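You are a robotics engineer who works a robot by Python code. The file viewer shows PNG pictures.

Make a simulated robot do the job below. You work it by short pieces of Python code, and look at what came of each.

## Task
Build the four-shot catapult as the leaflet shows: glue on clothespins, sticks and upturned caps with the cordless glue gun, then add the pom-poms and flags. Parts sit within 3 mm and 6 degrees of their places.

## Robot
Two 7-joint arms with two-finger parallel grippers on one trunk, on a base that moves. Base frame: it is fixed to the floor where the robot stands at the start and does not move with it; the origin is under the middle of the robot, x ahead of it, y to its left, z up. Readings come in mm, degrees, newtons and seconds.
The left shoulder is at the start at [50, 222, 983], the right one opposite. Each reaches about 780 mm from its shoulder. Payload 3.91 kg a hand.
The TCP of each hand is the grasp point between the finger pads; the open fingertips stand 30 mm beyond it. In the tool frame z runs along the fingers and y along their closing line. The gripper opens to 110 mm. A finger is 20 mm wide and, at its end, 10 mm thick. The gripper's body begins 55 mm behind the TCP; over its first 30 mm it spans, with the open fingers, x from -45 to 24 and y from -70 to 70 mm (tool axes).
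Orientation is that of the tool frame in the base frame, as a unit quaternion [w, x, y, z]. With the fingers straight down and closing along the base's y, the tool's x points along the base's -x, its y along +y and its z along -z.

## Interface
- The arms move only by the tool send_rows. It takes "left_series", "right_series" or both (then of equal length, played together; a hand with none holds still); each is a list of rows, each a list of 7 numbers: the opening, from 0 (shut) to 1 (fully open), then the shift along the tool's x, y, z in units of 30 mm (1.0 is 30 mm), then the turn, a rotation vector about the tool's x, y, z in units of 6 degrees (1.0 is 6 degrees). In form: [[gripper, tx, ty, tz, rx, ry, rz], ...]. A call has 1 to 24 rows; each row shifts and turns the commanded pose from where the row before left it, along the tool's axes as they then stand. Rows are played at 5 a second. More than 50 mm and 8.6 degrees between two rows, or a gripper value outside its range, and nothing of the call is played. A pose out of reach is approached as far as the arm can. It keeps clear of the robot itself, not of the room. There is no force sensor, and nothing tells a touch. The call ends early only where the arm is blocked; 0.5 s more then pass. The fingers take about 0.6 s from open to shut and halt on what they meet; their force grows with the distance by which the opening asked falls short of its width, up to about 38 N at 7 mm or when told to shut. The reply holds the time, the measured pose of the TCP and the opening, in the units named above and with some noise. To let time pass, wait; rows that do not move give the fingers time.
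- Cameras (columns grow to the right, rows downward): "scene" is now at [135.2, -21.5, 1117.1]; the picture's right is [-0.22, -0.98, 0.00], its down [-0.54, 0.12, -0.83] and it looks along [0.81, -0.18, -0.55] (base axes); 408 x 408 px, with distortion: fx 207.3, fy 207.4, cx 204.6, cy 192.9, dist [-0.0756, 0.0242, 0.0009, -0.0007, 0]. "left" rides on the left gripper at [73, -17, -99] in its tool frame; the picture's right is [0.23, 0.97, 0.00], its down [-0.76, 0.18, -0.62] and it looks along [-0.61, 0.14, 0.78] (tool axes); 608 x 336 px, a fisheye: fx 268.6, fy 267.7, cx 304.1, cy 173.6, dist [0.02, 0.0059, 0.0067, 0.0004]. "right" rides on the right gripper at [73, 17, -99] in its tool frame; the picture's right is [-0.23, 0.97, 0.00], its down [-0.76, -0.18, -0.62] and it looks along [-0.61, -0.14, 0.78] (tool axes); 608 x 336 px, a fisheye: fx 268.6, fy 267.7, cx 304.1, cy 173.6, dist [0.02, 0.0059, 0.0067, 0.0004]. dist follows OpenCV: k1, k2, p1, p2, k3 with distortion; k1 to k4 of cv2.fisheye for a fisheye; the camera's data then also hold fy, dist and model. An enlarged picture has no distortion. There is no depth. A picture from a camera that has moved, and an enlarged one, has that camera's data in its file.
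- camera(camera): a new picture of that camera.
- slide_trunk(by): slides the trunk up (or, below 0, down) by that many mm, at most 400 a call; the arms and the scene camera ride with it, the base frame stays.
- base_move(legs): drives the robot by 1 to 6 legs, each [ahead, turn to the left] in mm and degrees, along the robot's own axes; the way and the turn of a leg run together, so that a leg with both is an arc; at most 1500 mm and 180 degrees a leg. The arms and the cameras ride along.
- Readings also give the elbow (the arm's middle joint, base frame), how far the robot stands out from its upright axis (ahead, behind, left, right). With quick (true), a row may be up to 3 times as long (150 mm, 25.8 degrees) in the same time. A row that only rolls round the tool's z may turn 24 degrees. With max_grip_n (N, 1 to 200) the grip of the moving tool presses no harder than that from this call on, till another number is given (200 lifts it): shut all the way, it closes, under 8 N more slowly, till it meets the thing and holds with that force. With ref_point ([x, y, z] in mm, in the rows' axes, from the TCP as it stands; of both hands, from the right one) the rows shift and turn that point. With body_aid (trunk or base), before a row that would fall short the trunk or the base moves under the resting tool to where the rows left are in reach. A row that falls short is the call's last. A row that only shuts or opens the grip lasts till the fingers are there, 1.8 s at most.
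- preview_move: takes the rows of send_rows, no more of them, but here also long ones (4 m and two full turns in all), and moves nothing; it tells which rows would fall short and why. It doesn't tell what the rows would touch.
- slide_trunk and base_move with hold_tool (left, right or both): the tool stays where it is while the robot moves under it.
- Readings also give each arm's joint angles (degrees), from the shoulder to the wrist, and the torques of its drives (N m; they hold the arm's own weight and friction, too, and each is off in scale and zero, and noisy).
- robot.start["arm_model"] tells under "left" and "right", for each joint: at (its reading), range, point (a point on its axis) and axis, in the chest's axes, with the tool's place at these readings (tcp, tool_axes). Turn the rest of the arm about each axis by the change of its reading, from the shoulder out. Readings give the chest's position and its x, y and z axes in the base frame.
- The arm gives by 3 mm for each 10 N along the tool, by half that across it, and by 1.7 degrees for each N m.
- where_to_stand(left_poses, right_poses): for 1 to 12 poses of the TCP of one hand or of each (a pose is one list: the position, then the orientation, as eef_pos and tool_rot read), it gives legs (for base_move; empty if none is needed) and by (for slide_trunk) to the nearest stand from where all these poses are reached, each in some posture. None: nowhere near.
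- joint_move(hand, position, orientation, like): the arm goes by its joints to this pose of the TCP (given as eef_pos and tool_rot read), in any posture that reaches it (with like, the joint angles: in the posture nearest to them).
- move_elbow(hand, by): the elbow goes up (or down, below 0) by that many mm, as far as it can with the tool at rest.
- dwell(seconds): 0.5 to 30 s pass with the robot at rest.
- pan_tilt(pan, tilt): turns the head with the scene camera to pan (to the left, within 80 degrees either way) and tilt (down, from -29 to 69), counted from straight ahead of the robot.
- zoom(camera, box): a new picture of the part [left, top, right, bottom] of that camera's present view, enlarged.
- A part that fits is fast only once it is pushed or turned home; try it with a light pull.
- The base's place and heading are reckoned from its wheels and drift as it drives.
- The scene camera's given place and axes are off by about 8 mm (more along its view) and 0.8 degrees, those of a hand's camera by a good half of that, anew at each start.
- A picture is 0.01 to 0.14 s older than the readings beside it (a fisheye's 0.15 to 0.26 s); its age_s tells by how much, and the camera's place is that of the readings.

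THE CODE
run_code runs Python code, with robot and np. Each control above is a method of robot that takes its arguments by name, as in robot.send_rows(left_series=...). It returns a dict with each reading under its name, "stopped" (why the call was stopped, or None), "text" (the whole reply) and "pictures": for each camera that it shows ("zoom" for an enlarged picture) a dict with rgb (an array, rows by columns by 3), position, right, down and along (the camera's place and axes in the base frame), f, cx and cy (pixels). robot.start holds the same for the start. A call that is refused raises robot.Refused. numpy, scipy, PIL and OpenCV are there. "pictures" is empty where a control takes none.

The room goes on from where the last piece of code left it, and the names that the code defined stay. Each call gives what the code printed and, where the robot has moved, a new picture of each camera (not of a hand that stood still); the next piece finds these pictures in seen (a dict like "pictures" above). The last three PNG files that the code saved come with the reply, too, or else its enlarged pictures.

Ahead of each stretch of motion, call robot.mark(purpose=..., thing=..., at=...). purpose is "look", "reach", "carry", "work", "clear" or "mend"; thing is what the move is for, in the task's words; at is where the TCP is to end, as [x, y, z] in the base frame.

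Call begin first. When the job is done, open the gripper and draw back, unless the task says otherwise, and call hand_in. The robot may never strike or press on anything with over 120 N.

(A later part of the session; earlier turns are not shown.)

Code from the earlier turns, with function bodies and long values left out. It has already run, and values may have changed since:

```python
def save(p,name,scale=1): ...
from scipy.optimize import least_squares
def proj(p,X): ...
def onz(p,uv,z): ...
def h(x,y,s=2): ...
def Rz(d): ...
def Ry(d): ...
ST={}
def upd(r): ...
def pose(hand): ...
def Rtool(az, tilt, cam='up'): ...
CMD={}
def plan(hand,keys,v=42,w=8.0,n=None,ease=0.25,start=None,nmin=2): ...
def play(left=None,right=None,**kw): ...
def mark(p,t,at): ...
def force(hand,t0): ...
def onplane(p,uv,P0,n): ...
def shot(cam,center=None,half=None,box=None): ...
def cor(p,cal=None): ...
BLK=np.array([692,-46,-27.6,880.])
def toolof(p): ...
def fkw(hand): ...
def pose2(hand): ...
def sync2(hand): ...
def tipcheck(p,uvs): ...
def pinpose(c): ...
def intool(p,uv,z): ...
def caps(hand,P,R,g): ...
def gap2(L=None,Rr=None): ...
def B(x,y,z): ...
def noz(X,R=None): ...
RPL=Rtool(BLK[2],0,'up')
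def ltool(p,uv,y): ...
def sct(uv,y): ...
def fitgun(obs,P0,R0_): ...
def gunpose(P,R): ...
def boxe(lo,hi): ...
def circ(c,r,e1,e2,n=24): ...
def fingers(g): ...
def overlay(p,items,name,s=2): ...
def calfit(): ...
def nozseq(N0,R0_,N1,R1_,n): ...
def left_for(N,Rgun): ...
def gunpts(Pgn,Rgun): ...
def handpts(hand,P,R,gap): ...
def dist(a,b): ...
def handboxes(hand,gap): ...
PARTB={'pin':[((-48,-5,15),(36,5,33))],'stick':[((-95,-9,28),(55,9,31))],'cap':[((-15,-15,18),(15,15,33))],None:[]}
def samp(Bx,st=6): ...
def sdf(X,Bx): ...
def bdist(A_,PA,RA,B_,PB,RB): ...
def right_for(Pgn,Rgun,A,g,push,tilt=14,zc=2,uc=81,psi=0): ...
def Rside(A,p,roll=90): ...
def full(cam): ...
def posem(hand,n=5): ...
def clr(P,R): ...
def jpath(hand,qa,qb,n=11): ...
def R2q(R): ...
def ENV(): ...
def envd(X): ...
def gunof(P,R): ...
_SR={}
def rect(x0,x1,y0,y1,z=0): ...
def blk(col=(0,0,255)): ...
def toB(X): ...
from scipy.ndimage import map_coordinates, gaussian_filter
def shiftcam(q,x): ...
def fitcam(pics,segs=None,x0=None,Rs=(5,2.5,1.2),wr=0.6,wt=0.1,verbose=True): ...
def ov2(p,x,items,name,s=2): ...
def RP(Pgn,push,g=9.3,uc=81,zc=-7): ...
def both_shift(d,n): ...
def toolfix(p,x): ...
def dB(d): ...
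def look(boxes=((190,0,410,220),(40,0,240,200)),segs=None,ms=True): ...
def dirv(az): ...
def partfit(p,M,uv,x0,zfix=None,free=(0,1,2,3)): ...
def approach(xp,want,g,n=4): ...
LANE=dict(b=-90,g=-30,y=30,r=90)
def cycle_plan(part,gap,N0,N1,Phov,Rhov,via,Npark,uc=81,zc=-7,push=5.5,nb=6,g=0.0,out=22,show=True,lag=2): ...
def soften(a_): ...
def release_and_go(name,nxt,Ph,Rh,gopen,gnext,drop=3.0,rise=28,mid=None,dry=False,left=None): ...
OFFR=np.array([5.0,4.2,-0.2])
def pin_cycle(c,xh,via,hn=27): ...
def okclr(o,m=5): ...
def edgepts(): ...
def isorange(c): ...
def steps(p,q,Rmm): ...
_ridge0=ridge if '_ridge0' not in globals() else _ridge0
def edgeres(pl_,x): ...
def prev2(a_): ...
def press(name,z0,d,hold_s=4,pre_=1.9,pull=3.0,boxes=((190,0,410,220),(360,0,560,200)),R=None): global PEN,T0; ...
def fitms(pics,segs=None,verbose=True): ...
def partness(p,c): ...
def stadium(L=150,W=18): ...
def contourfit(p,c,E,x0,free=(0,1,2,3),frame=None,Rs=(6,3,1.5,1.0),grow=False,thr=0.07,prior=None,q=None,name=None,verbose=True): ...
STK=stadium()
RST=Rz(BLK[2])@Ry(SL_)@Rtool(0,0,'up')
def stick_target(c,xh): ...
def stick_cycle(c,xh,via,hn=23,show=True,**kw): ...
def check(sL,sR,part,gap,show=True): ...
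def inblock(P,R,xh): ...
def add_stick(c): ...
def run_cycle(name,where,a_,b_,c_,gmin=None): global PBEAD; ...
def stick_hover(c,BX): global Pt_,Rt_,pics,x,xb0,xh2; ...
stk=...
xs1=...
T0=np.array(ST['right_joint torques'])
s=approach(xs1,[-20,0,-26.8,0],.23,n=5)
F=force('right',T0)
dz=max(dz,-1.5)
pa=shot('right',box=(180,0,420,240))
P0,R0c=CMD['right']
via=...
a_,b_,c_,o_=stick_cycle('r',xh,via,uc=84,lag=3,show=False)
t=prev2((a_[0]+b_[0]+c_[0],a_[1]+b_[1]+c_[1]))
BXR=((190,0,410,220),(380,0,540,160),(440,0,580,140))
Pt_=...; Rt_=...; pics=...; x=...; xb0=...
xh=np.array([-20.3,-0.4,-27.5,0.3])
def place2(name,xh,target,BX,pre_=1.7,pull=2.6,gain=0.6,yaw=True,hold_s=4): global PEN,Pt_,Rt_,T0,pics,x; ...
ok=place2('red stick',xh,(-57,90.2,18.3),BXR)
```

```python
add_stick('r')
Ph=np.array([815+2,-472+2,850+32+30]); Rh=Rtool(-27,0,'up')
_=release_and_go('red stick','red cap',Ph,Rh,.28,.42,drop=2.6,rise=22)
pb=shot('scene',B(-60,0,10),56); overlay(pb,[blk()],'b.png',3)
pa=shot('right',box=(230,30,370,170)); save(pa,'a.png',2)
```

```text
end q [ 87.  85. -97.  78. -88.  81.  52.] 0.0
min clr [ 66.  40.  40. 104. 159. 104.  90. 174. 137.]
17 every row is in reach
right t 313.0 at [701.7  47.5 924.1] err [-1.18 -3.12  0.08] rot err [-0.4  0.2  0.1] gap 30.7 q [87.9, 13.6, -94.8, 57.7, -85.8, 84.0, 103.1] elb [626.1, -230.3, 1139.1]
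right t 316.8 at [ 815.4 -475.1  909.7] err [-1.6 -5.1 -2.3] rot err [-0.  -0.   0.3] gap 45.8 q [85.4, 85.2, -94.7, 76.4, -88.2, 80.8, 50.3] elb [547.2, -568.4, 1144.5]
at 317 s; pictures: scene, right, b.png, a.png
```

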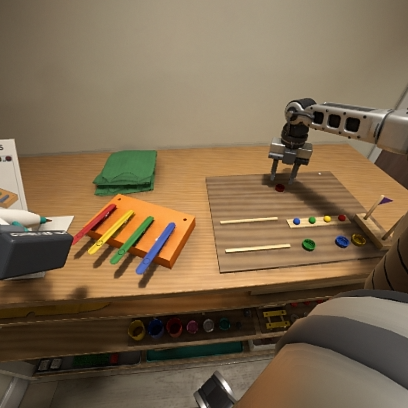

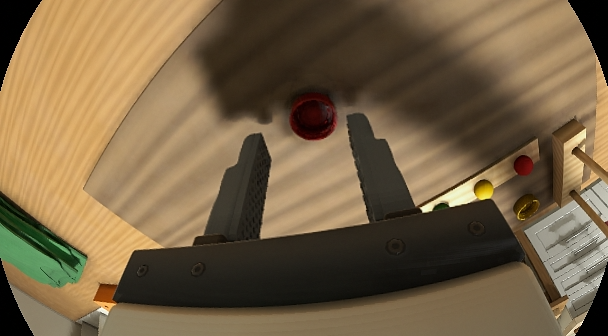

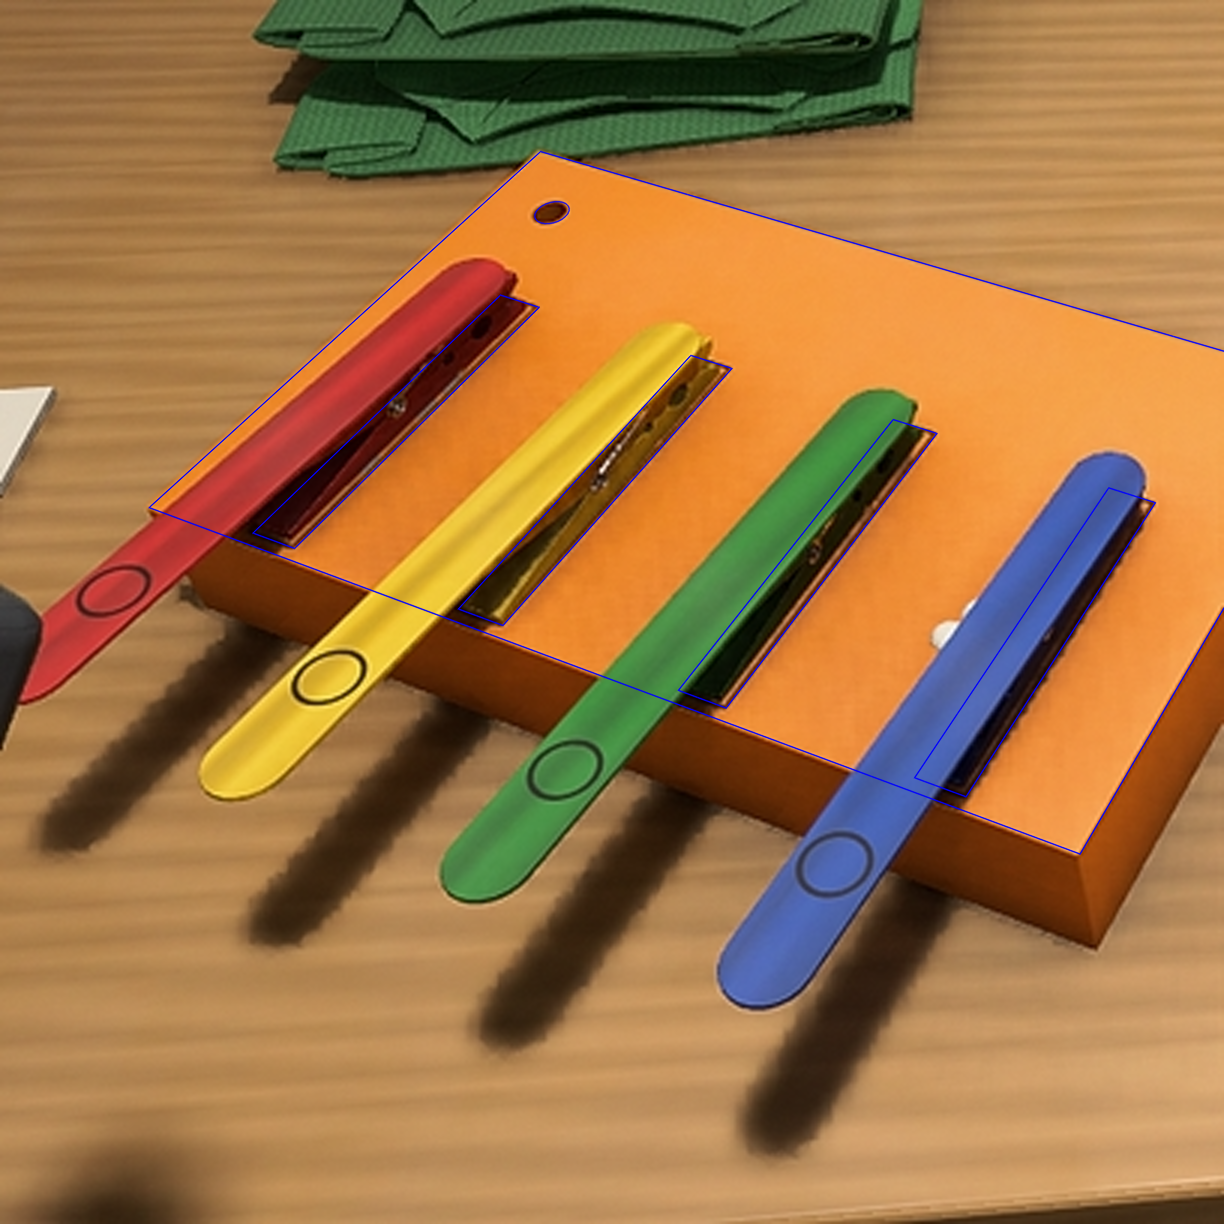

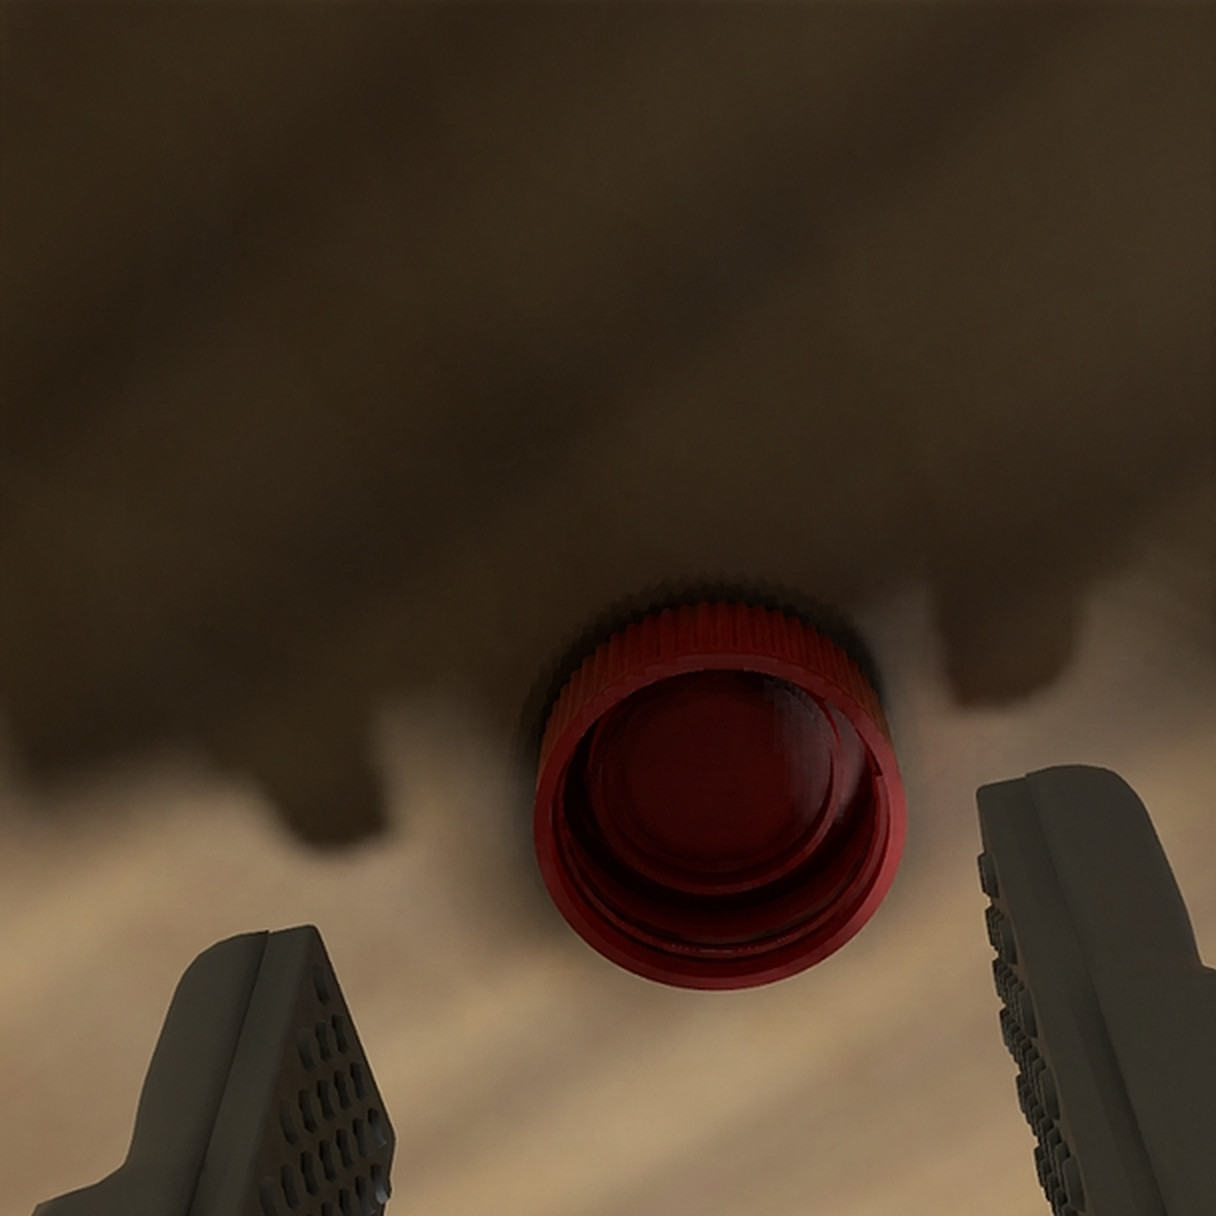

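```python
xsn=fitcam([pb,shot('scene',B(20,-40,0),44),shot('scene',B(20,60,0),34)],wr=3,wt=.3); qs_=shiftcam(cor(pb),xsn)
for c,uv in dict(r=(114,590),y=(329,676),g=(565,769),b=(835,864)).items(): print(c,[toB(onz(qs_,h(*uv,3),BLK[3]+z))[:2] for z in (20.5,21.5)])
def capE(H=13,r=15):
    E=[]
    for t in np.arange(0,360,8.):
        d=dirv(t); a=(t-DIRC+180)%360-180
        if abs(a)<72: E.append((r*d,d))
        elif abs(a)>100: E.append((r*d+[0,0,H],d))
    return E
DIRC=-12
for H in (12,13,14): xc=contourfit(pa,'r',capE(H),[0,-5,-60,0],free=(0,1),grow=True,name='a.png',thr=0.05)
xc=contourfit(pa,'r',capE(13),[0,-5,-60,0],free=(0,1,2),name='a.png',thr=0.05)
```

```text
fitcam n [85, 106, 80] x [ 0.4   0.19 -0.5  -0.34 -0.08  0.05] mad 0.121
r [array([-100.14,   91.49]), array([-100.59,   90.49])]
y [array([-100.58,   31.94]), array([-101.02,   31.1 ])]
g [array([-100.76,  -28.43]), array([-101.2 ,  -29.11])]
b [array([-98.88, -90.76]), array([-99.33, -91.27])]
contour r n 37 x [  1.28  -4.62 -60.     0.     0.     0.    -0.46] mad 0.081 world [ 815.69 -479.93  849.82]
contour r n 37 x [  1.59  -4.65 -60.     0.     0.     0.    -0.73] mad 0.122 world [ 815.95 -480.1   849.82]
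contour r n 37 x [  1.91  -4.69 -60.     0.     0.     0.    -1.01] mad 0.126 world [ 816.22 -480.27  849.82]
contour r n 37 x [ -1.71  -4.19 -66.62   0.     0.     0.     0.  ] mad 0.12 world [ 813.23 -478.19  843.2 ]
at 317 s; pictures: a.png
```

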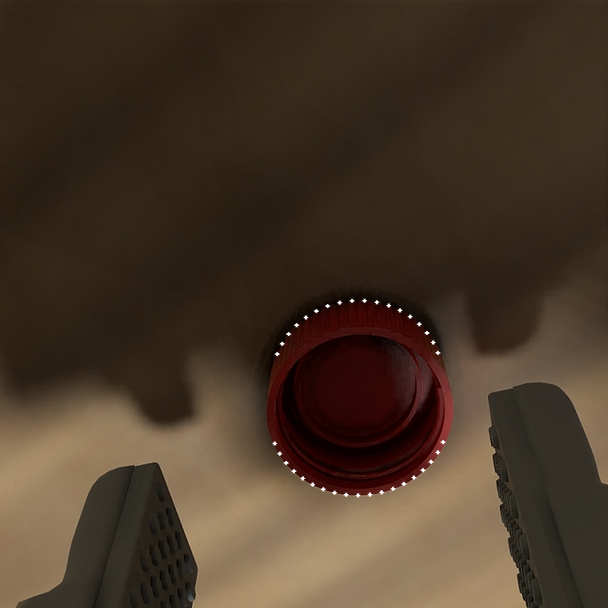

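```python
RING=dict(b=(-99.8,-91.1,21.0),g=(-101.3,-29.0,20.7),y=(-100.9,31.2,21.3),r=(-101.1,90.2,21.5))
s=approach(np.array([1.0,-4.6,-60.5,0]),[0,0,-32.3,0],.38); s+=[(s[-1][0],s[-1][1],0.0)]
mark('reach','red cap',s[-1][0]); r=play(right=s)
pa=shot('right',box=(245,80,365,200)); save(pa,'a.png',2)
pb=shot('scene',pose('right')[0]+[0,0,-25],14); save(pb,'b.png',2)
```

```text
right t 318.7 at [ 814.  -477.1  881.8] err [-1.8  -2.55 -2.  ] rot err [-0.  -0.   0.3] gap 29.0 q [81.8, 84.3, -96.4, 75.0, -87.0, 75.8, 49.6] elb [546.4, -569.5, 1141.4]
at 319 s; pictures: scene, right, a.png, b.png
```

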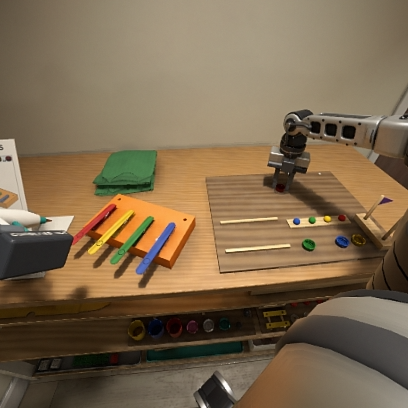

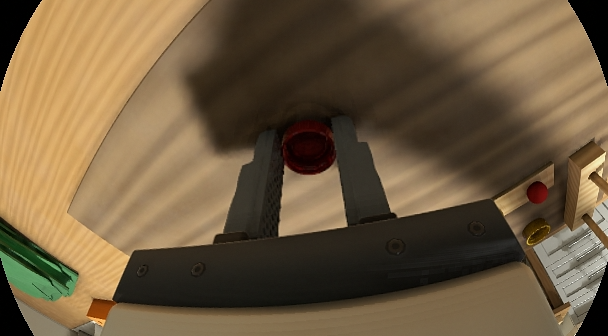

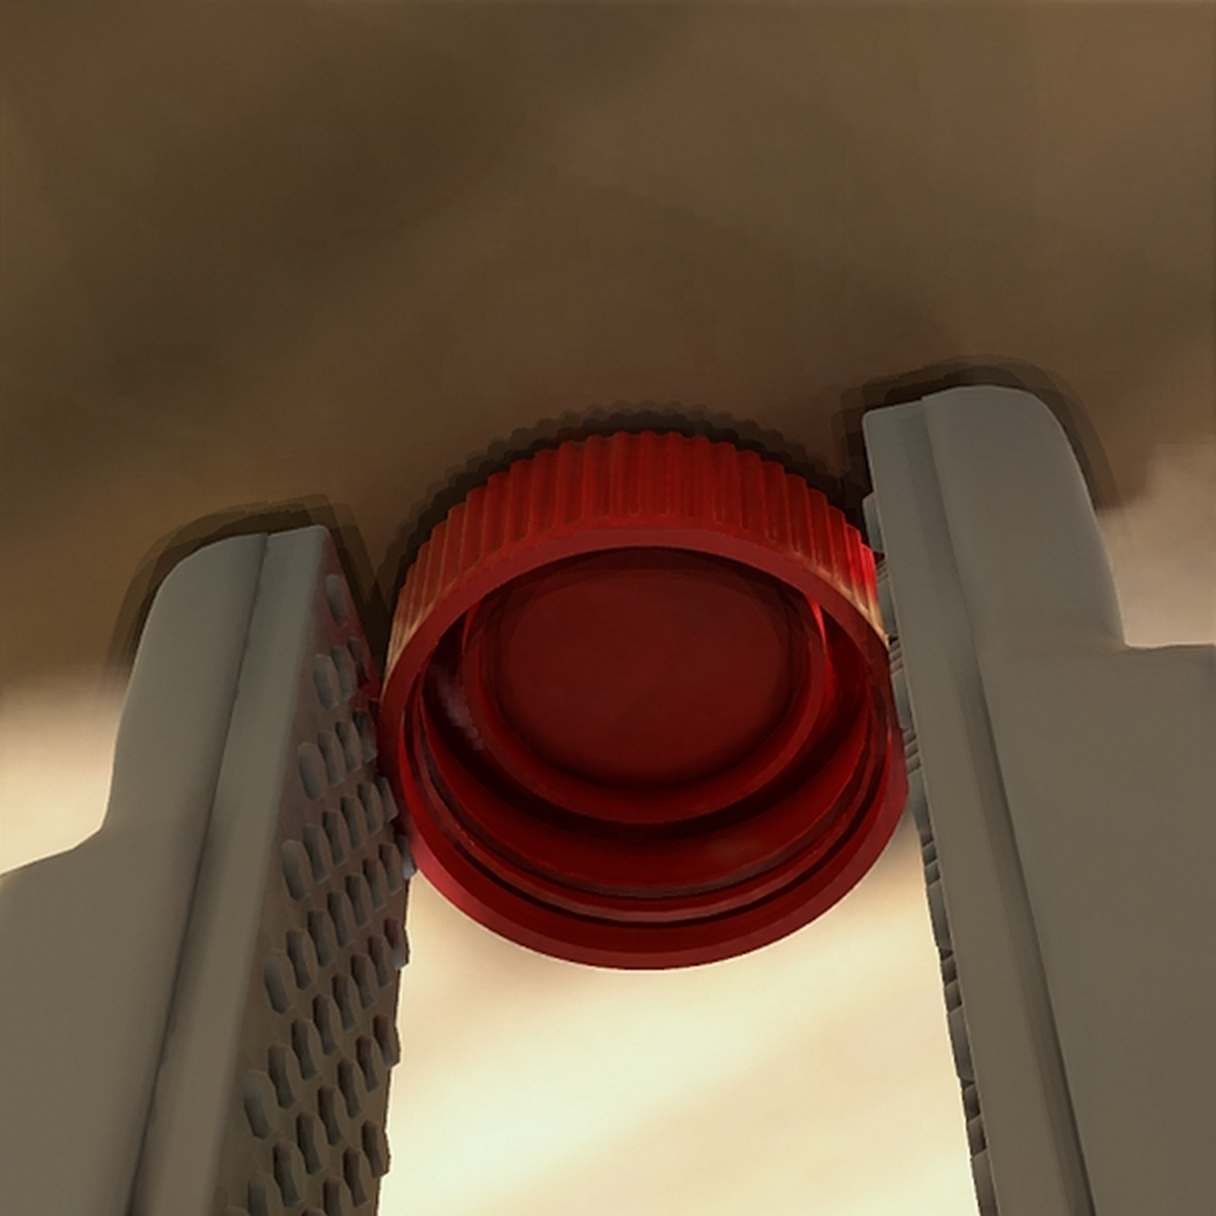

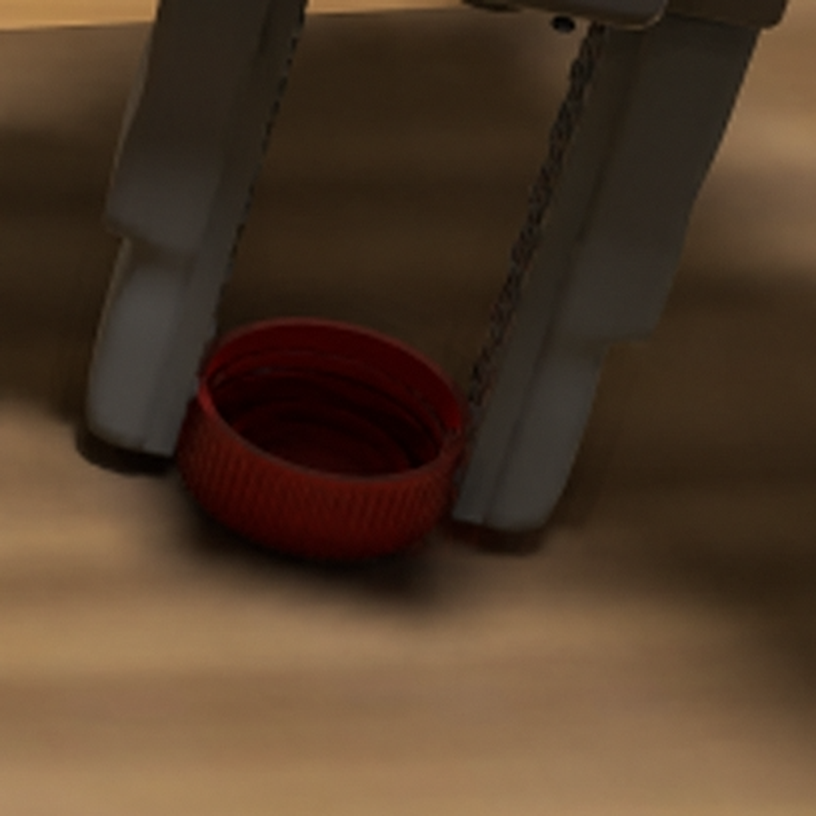

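```python
def circfit(p,uv,z,q=None,frame=None):
    if frame is None: P,R=toolof(p); F=R@np.diag([1,-1,-1.])
    else: P,F=frame
    X=np.array([(onplane(q or cor(p),h(*u),P+F[:,2]*z,F[:,2])-P)@F for u in uv])[:,:2]
    so=least_squares(lambda v:np.linalg.norm(X-v[:2],axis=1)-v[2],np.r_[X.mean(0),14]); return so.x,np.abs(so.fun).max()
rim=[(640,969),(480,925),(800,935),(880,855),(413,850),(640,528),(500,560),(780,560),(420,632),(860,622),(384,720),(906,770)]
base=[(640,431),(560,440),(500,470),(440,520),(720,440),(790,480),(850,530)]
for z in (-18,-20,-22,-24): print('rim',z,circfit(pa,rim,z))
for z in (-30,-32,-34): print('base',z,circfit(pa,base,z))
PARTB['cap']=[((-15,-15,19),(15,15,33))]; _SR.clear()
def cap_target(c,xh):
    F=RST@np.diag([1,-1,-1.]); r_=np.array(RING[c]); t=(r_+[-101.0,LANE[c],r_[2]])/2; return t,B(*t)-F@np.array(xh[:3])
def cap_cycle(c,xh,via,hn=20,show=True,**kw):
    t,Pp=cap_target(c,xh); Phov=Pp+[0,0,7]+dB(OFFR); r_=RING[c]; N=B(r_[0]+1.5,r_[1]-0.6,r_[2]+hn)
    a_,b_,c_,o_=cycle_plan('cap',29,N,N,Phov,RST,via,B(-155,min(max(r_[1]+40,5),115),100),nb=3,show=show,out=16,**kw)
    return soften(a_),b_,c_,o_
xh=np.array([-1,0,-32.3,0]); P0,R0c=CMD['right']
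a_,b_,c_,o_=cap_cycle('r',xh,[(P0+[0,0,32],None,0),(P0+[-35,90,80],None,0),(np.array([680,-130,982.]),RPL,0)],uc=88,lag=3,push=5.5)
t=prev2((a_[0]+b_[0]+c_[0],a_[1]+b_[1]+c_[1])); print(t)
```

```text
rim -18 (array([-2.31, -0.44, 14.85]), np.float64(0.4322007396895824))
rim -20 (array([-3.66, -0.19, 15.1 ]), np.float64(0.43946488449263654))
rim -22 (array([-5.01,  0.06, 15.35]), np.float64(0.44672904274897896))
rim -24 (array([-6.36,  0.31, 15.6 ]), np.float64(0.45399320243411445))
base -30 (array([-2.37, -0.17, 14.49]), np.float64(0.26479378065408987))
base -32 (array([-3.6 ,  0.06, 14.71]), np.float64(0.26883657377089953))
base -34 (array([-4.83,  0.29, 14.93]), np.float64(0.2728793652310646))
gun-env      66  66  66  66  66  66  66  66  66  66  66  66  66  66  66  66  66  63  45  24  17  15  15  15  15  24  45  68  80  80  80  80  80
fing-env     24  47  69  85  93  97  99  97  78  71  62  55  54  54  51  49  41  41  47  47  47  47  47  47  47  47  47  41  35  30  25  14   9
part-env     21  44  66  82  90  94  98  96  74  67  57  52  51  50  47  45  36  35  41  41  41  41  41  41  41  41  41  35  29  26  21  11   6
fing-gun     99  99  99  99  99  99  99  99  99  99  99  99  99  99  98  66  43  37  12  10  10   9   9   9   9  10  11  45  51  50  55  54  52
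fing-trig    99  99  99  99  99  99  99  99  99  99  99  99  99  99  99  97  70  63  37   7  -2  -4  -4  -4  -4   7  36  72  95  99  99  99  99
part-gun     99  99  99  99  99  99  99  99  99  99  99  99  99  99  99  72  53  47  28  19  16  15  15  15  15  19  27  54  64  58  62  68  72
body-gun     99  99  99  99  99  99  99  99  99  99  99  99  99  99  82  60  33  28  24  23  23  23  23  23  23  23  23  30  44  58  47  33  26
fing-Lhand   99  99  99  99  99  99  99  99  99  99  99  99  99  99  99  99  86  80  54  24  14  12  12  12  12  24  53  89  99  99  99  99  99
body-Lhand   99  99  99  99  99  99  99  99  99  99  99  99  99  99  99  81  52  46  26  17  17  17  17  17  17  17  25  54  75  88  94  90  86
rows 22 3 8 track err 0.0 0.0 [  62.   47.  -45.  111.  109.  -79. -107.] [  94.    9. -101.   64.  -79.   81.  113.]
every row is in reach
at 319 s; pictures: scene
```

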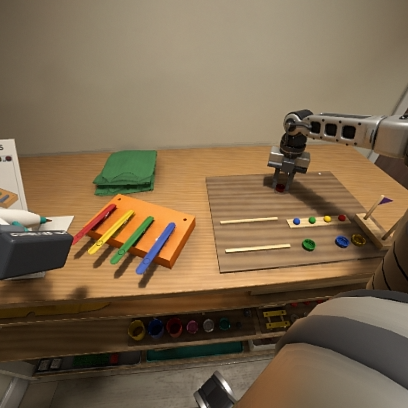

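```python
xh=np.array([-3.3,-0.3,-32.0,0])
a_,b_,c_,o_=cap_cycle('r',xh,[(P0+[0,0,32],None,0),(P0+[-35,90,80],None,0),(np.array([680,-130,982.]),RPL,0)],uc=88,lag=3,push=5.5,show=False)
def dab(name,where,a_,b_,gmin=26):
    global PBEAD
    mark('carry',name,a_[1][-1][0]); r=play(left=a_[0][:-3],right=a_[1][:-3])
    if r['stopped'] or ST['right_finger_gap']<gmin: print('STOP'); return False
    mark('work','glue on '+where,b_[0][-1][0]); r=play(left=a_[0][-3:]+b_[0],right=a_[1][-3:]+b_[1])
    PBEAD=shot('right',box=(100,0,240,140)); save(PBEAD,'b.png',1); return not r['stopped']
dab('red cap','the red ring',a_,b_)
```

```text
rows 22 3 8 track err 0.0 0.0 [  62.   47.  -45.  111.  109.  -79. -107.] [  93.    9. -101.   64.  -79.   81.  113.]
left t 323.1 at [ 508.8   65.6 1022.7] err [-0.46 -1.16  3.19] rot err [ 0.1 -0.1 -0.1] gap 26.7 q [43.0, 22.8, -27.2, 110.2, 84.4, -95.1, -104.7] elb [226.5, 225.6, 960.8]
right t 323.1 at [559.7  48.1 965.1] err [-3.51 -1.89 -1.77] rot err [-0.1  0.1  0.2] gap 29.0 q [83.9, 26.5, -85.8, 89.0, -71.5, 72.7, 126.2] elb [642.4, -293.6, 1124.9]
left t 324.4 at [ 516.6   61.7 1011.3] err [-1.35  1.02  2.39] rot err [ 0.2 -0.2  0.1] gap 26.7 q [42.5, 22.0, -28.5, 108.9, 82.7, -93.8, -105.9] elb [227.0, 224.4, 959.5]
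right t 324.4 at [562.5  47.5 965. ] err [-0.71 -2.49 -1.87] rot err [-0.2  0.3  0.1] gap 29.0 q [83.8, 26.5, -85.8, 88.9, -71.5, 72.8, 126.2] elb [642.8, -295.5, 1124.2]
at 324 s; pictures: scene, right, left, b.png
```

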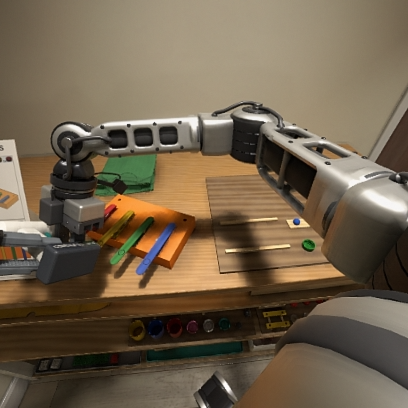

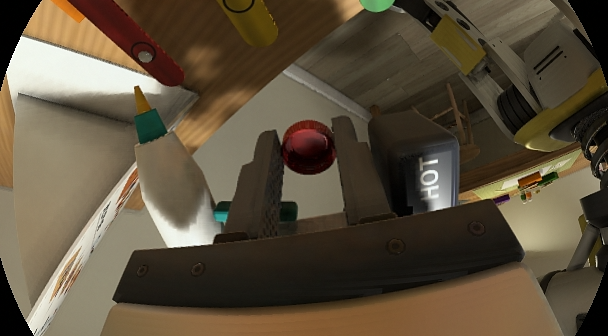

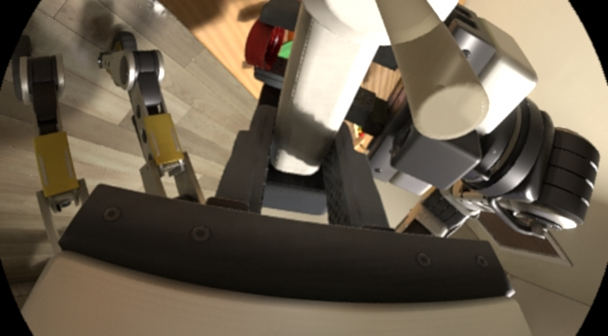

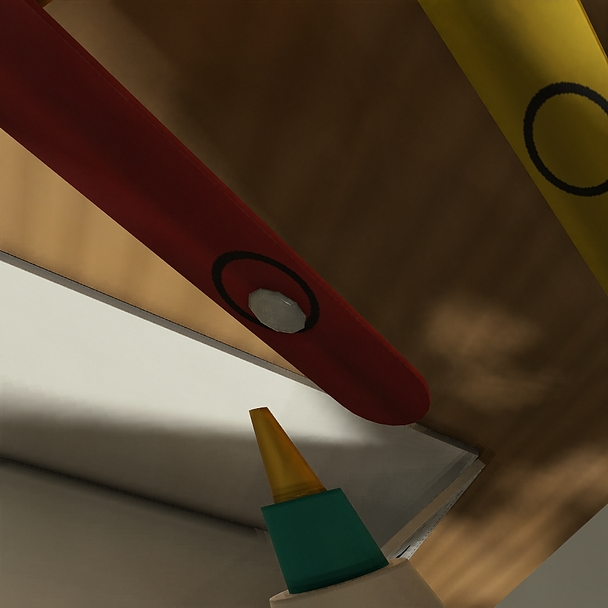

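```python
STP=dict(b=(-56.0,-90.85,18.5,0.4,3.2),g=(-57.5,-29.05,18.2,0.0,3.1),y=(-56.9,31.3,18.8,0.2,3.1),r=(-57.4,90.3,19.0,0.3,3.2))
CAPO=circ((0,0,0),15,(1,0,0),(0,1,0))+circ((0,0,12.3),15,(1,0,0),(0,1,0))
def capo(b0,col=(255,255,255)): return (CAPO,B(*b0[:3]),Rz(BLK[2])@Ry(b0[4]),col)
def cap_hover(c,name,c_,BX):
    global pics,x,Pt_,Rt_,xb0,pb,xsn
    mark('carry',name,c_[1][-1][0]); r=play(left=c_[0],right=c_[1])
    pics,x,Pt_,Rt_=look(BX); xb0=inblock(Pt_,Rt_,xh); print(xb0)
    ov2(pics[0],x,[blk(),capo(xb0)]+[stk(v) for v in STP.values()],'a.png',2)
    pb=shot('scene',B(-101,LANE[c],28),22); xsn=fitcam([shot('scene',B(10,y,0),40) for y in (-70,50)],wr=3,wt=.3); ov2(pb,xsn,[capo(xb0),stk(STP[c])],'c.png',2)
BXC=((200,0,420,220),(380,0,520,140))
cap_hover('r','red cap',c_,BXC)
```

```text
left t 326.4 at [ 479.8  108.1 1069.6] err [-0.34 -0.38  2.19] rot err [ 0.1 -0.1  0. ] gap 26.7 q [48.6, 30.8, -23.0, 110.4, 95.6, -98.1, -103.4] elb [209.3, 263.4, 995.6]
right t 326.4 at [647.9  75.6 939.4] err [-1.3  -2.5  -0.53] rot err [ 0.  -0.3  0.2] gap 29.0 q [90.3, 10.3, -95.7, 64.2, -84.4, 83.8, 112.8] elb [618.8, -214.5, 1154.7]
fit 37 [-4.89  1.29  1.24 -0.05  0.04 -0.22]
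TCP in block [-95.96  91.45  60.05] rot [0.14 3.06 0.09] cmd [-90.97  94.6   60.07]
[-100.97   91.22   28.28    0.1     3.06    0.14]
fitcam n [77, 115] x [ 0.12 -0.01  0.54 -0.35  0.05  0.09] mad 0.156
at 326 s; pictures: scene, right, left, a.png, c.png
```

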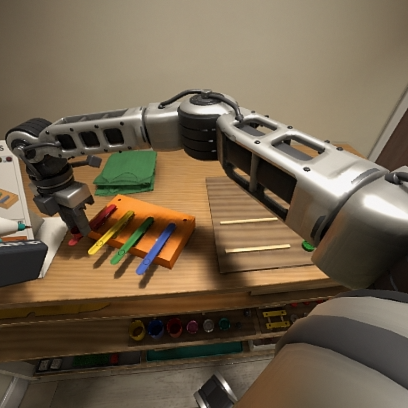

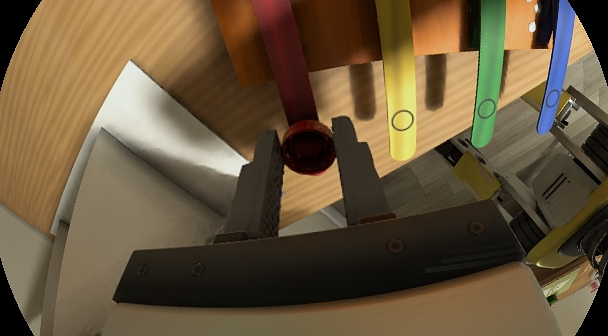

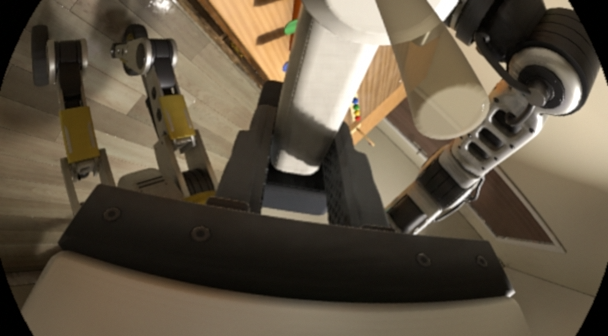

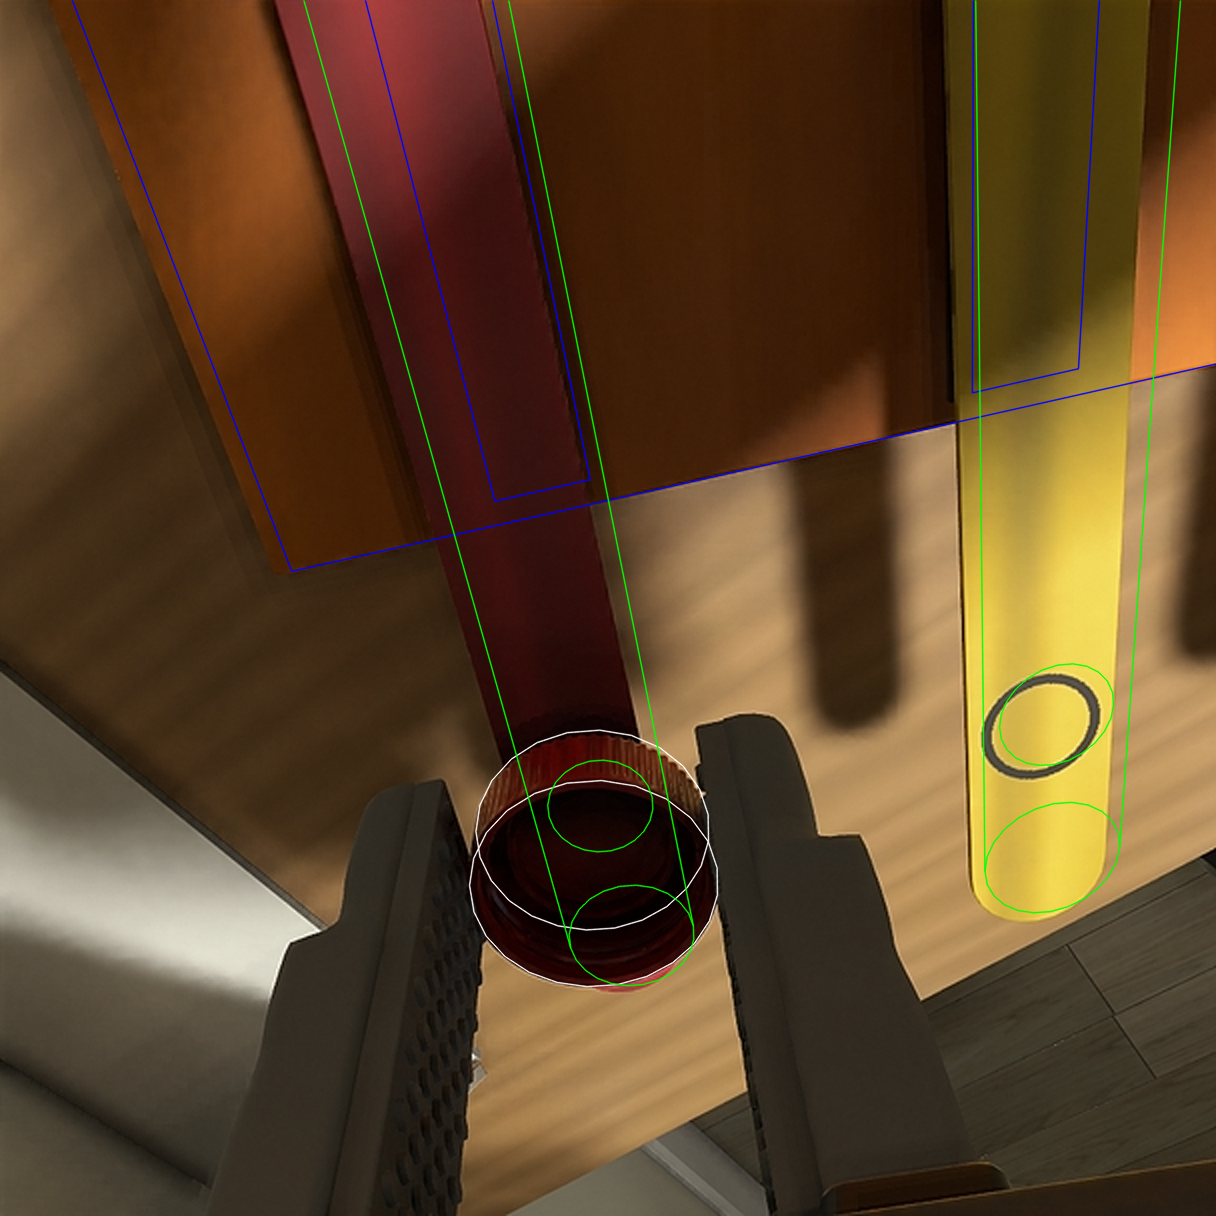

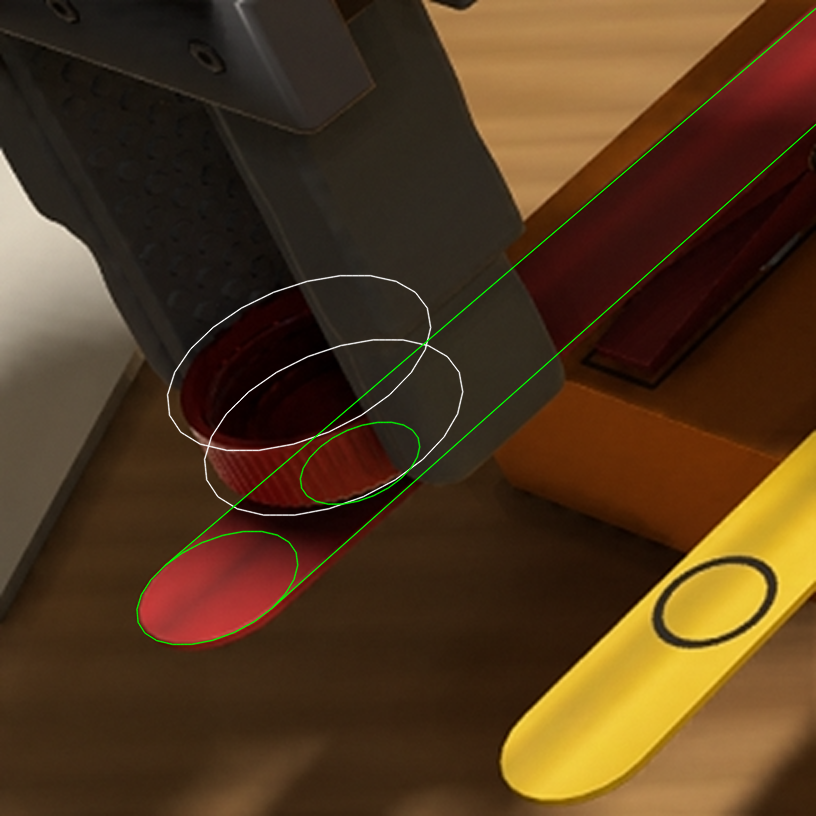

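```python
def iscol(c,v):
    r_,g_,b_=v; s_=r_+g_+b_+20
    return {'b':(b_-r_)/s_>.08,'g':(g_-r_)/s_>.08,'r':(r_-g_)/s_>.2 and g_<0.5*r_ and b_>0.45*g_,'y':g_>0.68*r_ and b_<0.5*g_ and g_>25}[c]
CAPPED=set()
def stickfeat(p,q,Rmm):
    if '_lg' not in p: p['_sm']=gaussian_filter(p['rgb'].astype(float),(0.7,0.7,0)); p['_lg']=np.log(p['_sm']+12)
    lg=p['_lg']; H_,W_=lg.shape[:2]; out=[]; t=np.arange(-Rmm-1.2,Rmm+1.21,0.1); k=5
    for c,v in STP.items():
        Rr=Rz(BLK[2])@Rz(v[3])@Ry(v[4]); P=B(*v[:3])
        L=[(a,n,0) for a,n in STK if a[0]<40]+([] if c in CAPPED else [(np.array([-44.1,0,0])+6.9*dirv(a),dirv(a),1) for a in range(0,360,24)])
        for a,n,ty in L:
            nn=Rr@n; x=P+Rr@a
            if ty==0 and (q['position']-x)@nn>0: x=x-Rr[:,2]*1.7   # the near side's silhouette is its lower edge
            if (x-q['position'])@q['along']<20: continue
            u=proj(q,x+np.outer(t,nn))
            if u.min()<2 or u[:,0].max()>W_-3 or u[:,1].max()>H_-3: continue
            pr=np.stack([map_coordinates(lg[...,j],[u[:,1],u[:,0]],order=1) for j in range(3)],1)
            if ty==0:
                ch=pr-pr.mean(1,keepdims=True); g_=np.linalg.norm(ch[2*k:]-ch[:-2*k],axis=1); g_[:7]=0; g_[-7:]=0; i=g_.argmax()
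                if g_[i]<0.16 or i<=7 or i>=len(g_)-8: continue
                if not (iscol(c,np.exp(pr[0])-12) or iscol(c,np.exp(pr[max(0,i-6)])-12)): continue
                co=np.exp(pr[min(len(pr)-1,i+2*k+4)])-12
                if co.max()-co.min()<0.2*co.max(): continue
                dd=np.linalg.norm(np.diff(ch[i-2:i+2*k+3],axis=0),axis=1)**2; tc=(dd*(t[i-2:i+2*k+2]+.05)).sum()/dd.sum()
            else:
                m=pr.max(1); kk=11; resp=np.minimum(m[:-2*kk],m[2*kk:])-m[kk:-kk]; i=resp.argmax()
                if resp[i]<0.25 or not iscol(c,np.exp(pr[i])-12): continue
                w=np.clip(m[i]-m[i:i+2*kk+1]-.5*resp[i],0,None); tc=(w*t[i:i+2*kk+1]).sum()/w.sum()
            d=np.cross(nn,Rr[:,2]); uc=proj(q,x+tc*nn); tg=proj(q,x+tc*nn+d)-uc
            out.append((x,uc,np.array([-tg[1],tg[0]])/np.linalg.norm(tg),np.linalg.norm(x-q['position'])/q['f']))
    return out
def ridge(p,q,segs,Rmm,step=3):
    return (_ridge0(p,q,segs,Rmm,step) if p['cam']=='scene' else [])+steps(p,q,Rmm)+stickfeat(p,q,Rmm)
pics,x,Pt_,Rt_=look(BXC); xb0=inblock(Pt_,Rt_,xh); print(xb0)
ov2(pics[0],x,[blk(),capo(xb0)]+[stk(v) for v in STP.values()],'a.png',2)
xsn=fitcam([pb]+[shot('scene',B(-20,y,0),40) for y in (-70,50)],wr=3,wt=.3)
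ov2(pb,xsn,[capo(xb0),stk(STP['r']),stk(STP['y'])],'c.png',2)
```

```text
fit 136 [-6.74 -0.6   1.02 -0.58 -1.22 -0.72]
TCP in block [-96.06  89.18  59.28] rot [ 0.17  2.67 -0.05] cmd [-90.97  94.6   60.07]
[-100.84   88.98   27.46   -0.04    2.67    0.17]
fitcam n [102, 182, 275] x [-0.25 -0.51 -0.19 -0.11 -0.16  0.13] mad 0.207
at 326 s; pictures: a.png, c.png
```

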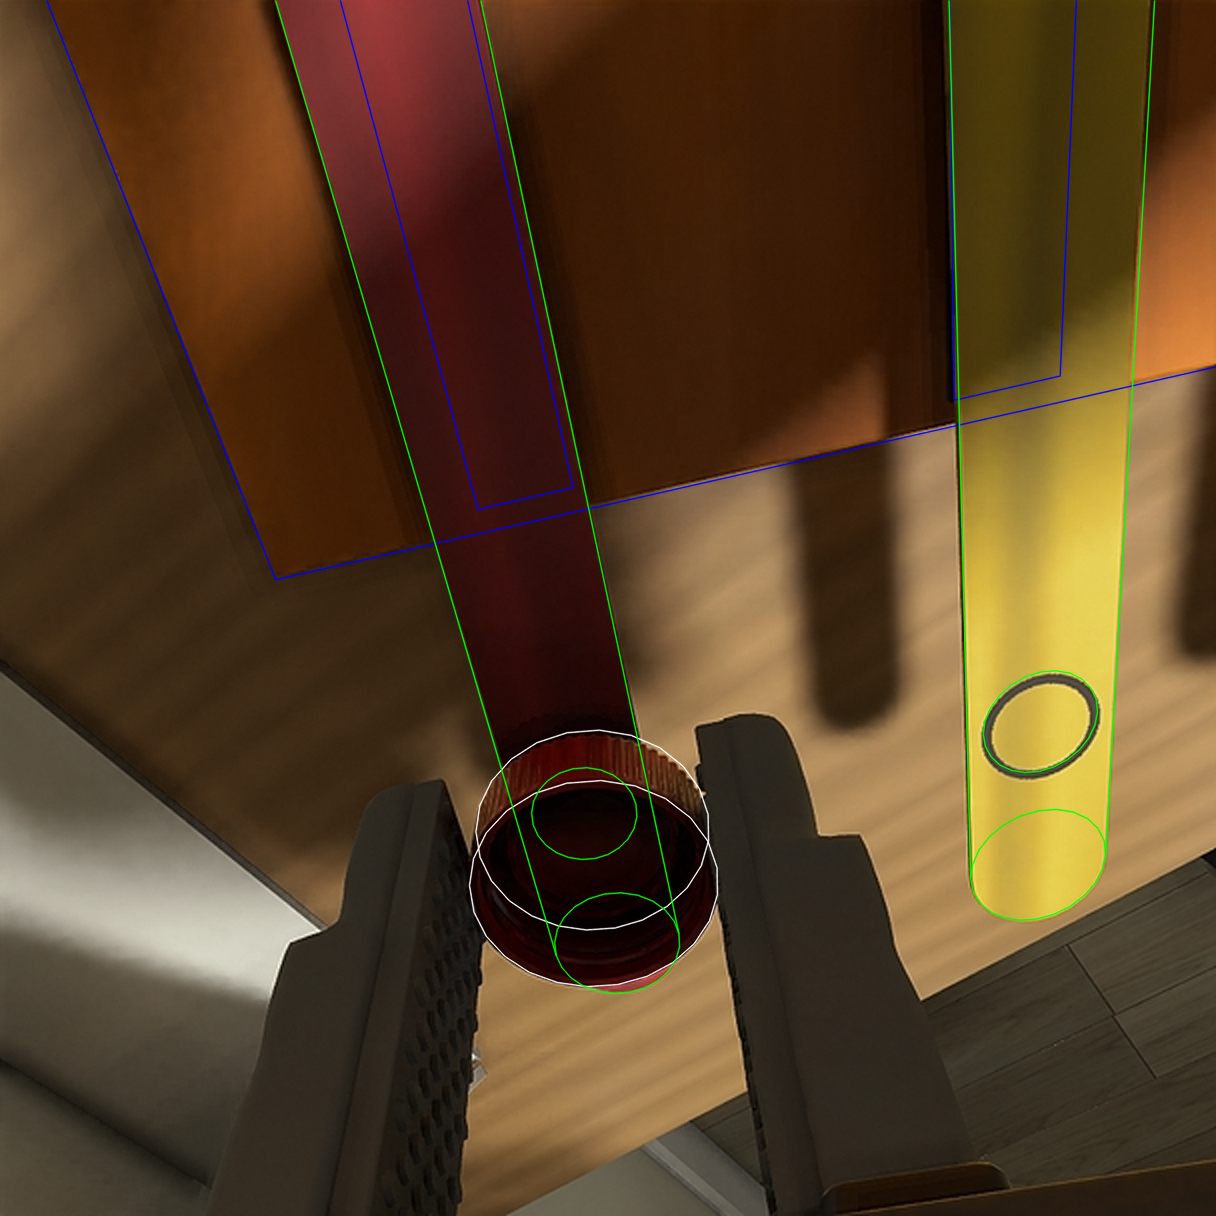

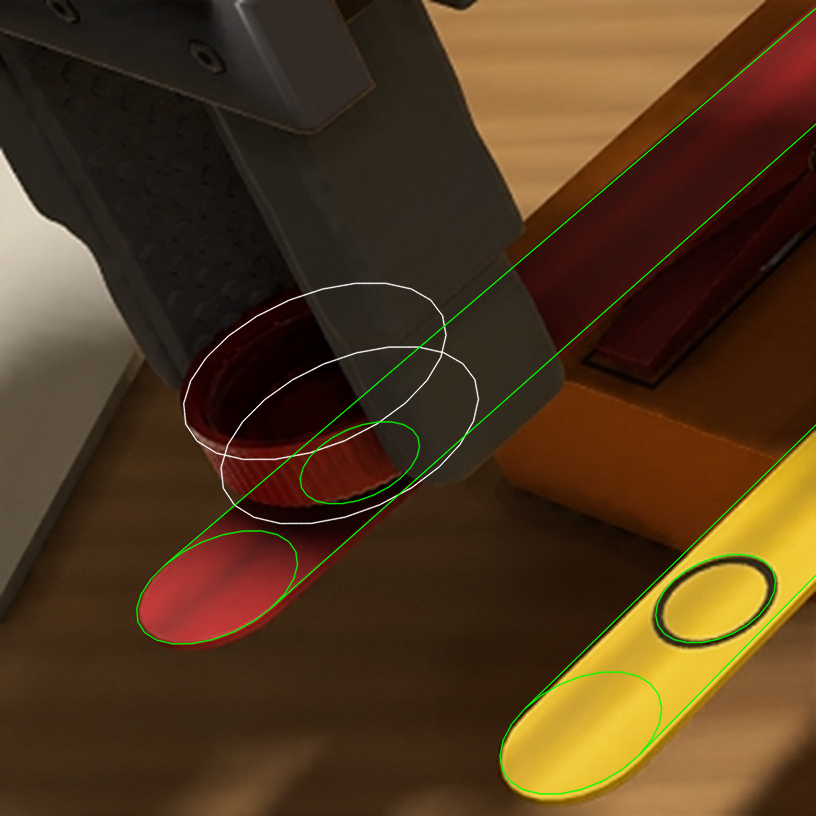

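```python
xh=np.array([-2.5,-0.4,-30.7,0]); tgt,_=cap_target('r',xh); print(tgt)
ok=place2('red cap',xh,tgt,BXC,pre_=1.5,pull=2.4,yaw=False); print(ok)
xb0=inblock(Pt_,Rt_,xh); ov2(pics[0],x,[blk(),capo(xb0)]+[stk(v) for v in STP.values()],'a.png',1)
pb=shot('scene',B(-101,90,28),22); xsn=fitcam([pb]+[shot('scene',B(-20,y,0),40) for y in (-70,50)],wr=3,wt=.3); ov2(pb,xsn,[capo(xb0),stk(STP['r'])],'c.png',2)
```

```text
[-101.05   90.1    21.5 ]
right t 327.3 at [647.4  75.3 935. ] err [-1.18 -3.94  0.09] rot err [-0.  -0.3  0.1] gap 29.0 q [89.8, 10.3, -95.9, 64.4, -84.7, 83.2, 113.1] elb [619.1, -216.6, 1152.8]
fit 139 [-5.5   0.89  1.32 -0.25 -2.02 -1.46]
TCP in block [-96.78  90.54  53.9 ] rot [ 0.43  2.57 -0.15] cmd [-92.03  95.34  55.04]
above [-100.66   90.38   23.34   -0.14    2.57    0.42] left to go [-0.39 -0.28 -1.84]
right t 327.9 at [646.2  74.9 931.5] err [-2.38 -4.34 -0.07] rot err [ 0.2 -0.2  0.2] gap 29.0 q [89.6, 10.4, -96.1, 64.7, -85.0, 82.8, 113.2] elb [617.4, -215.1, 1149.7]
fit 151 [-6.47  1.22  0.82  0.04 -0.77 -2.3 ]
TCP in block [-96.29  90.58  52.41] rot [ 0.51  2.9  -0.44] cmd [-92.03  95.34  51.7 ]
press force [-1.76 -0.65  4.12] short by 1.85 part [-100.34   90.48   21.87   -0.43    2.9     0.49]
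right t 332.8 at [646.6  75.6 934.4] err [-1.98 -3.64 -1.42] rot err [ 0.1 -0.   0.2] gap 29.0 q [89.9, 10.4, -95.9, 64.7, -84.7, 83.3, 113.3] elb [619.5, -210.6, 1152.5]
fit 147 [-5.93  0.41  0.09 -0.3  -2.21 -1.25]
TCP in block [-97.12  90.    53.37] rot [ 0.45  2.65 -0.23] cmd [-92.03  95.34  55.95]
pull force [-0.29 -0.77 -1.79] rise 0.96 part [-101.03   89.85   22.82   -0.22    2.65    0.44]
False
fitcam n [101, 185, 271] x [-0.35 -0.34 -0.33 -0.13 -0.21  0.08] mad 0.226
at 333 s; pictures: scene, right, a.png, c.png
```

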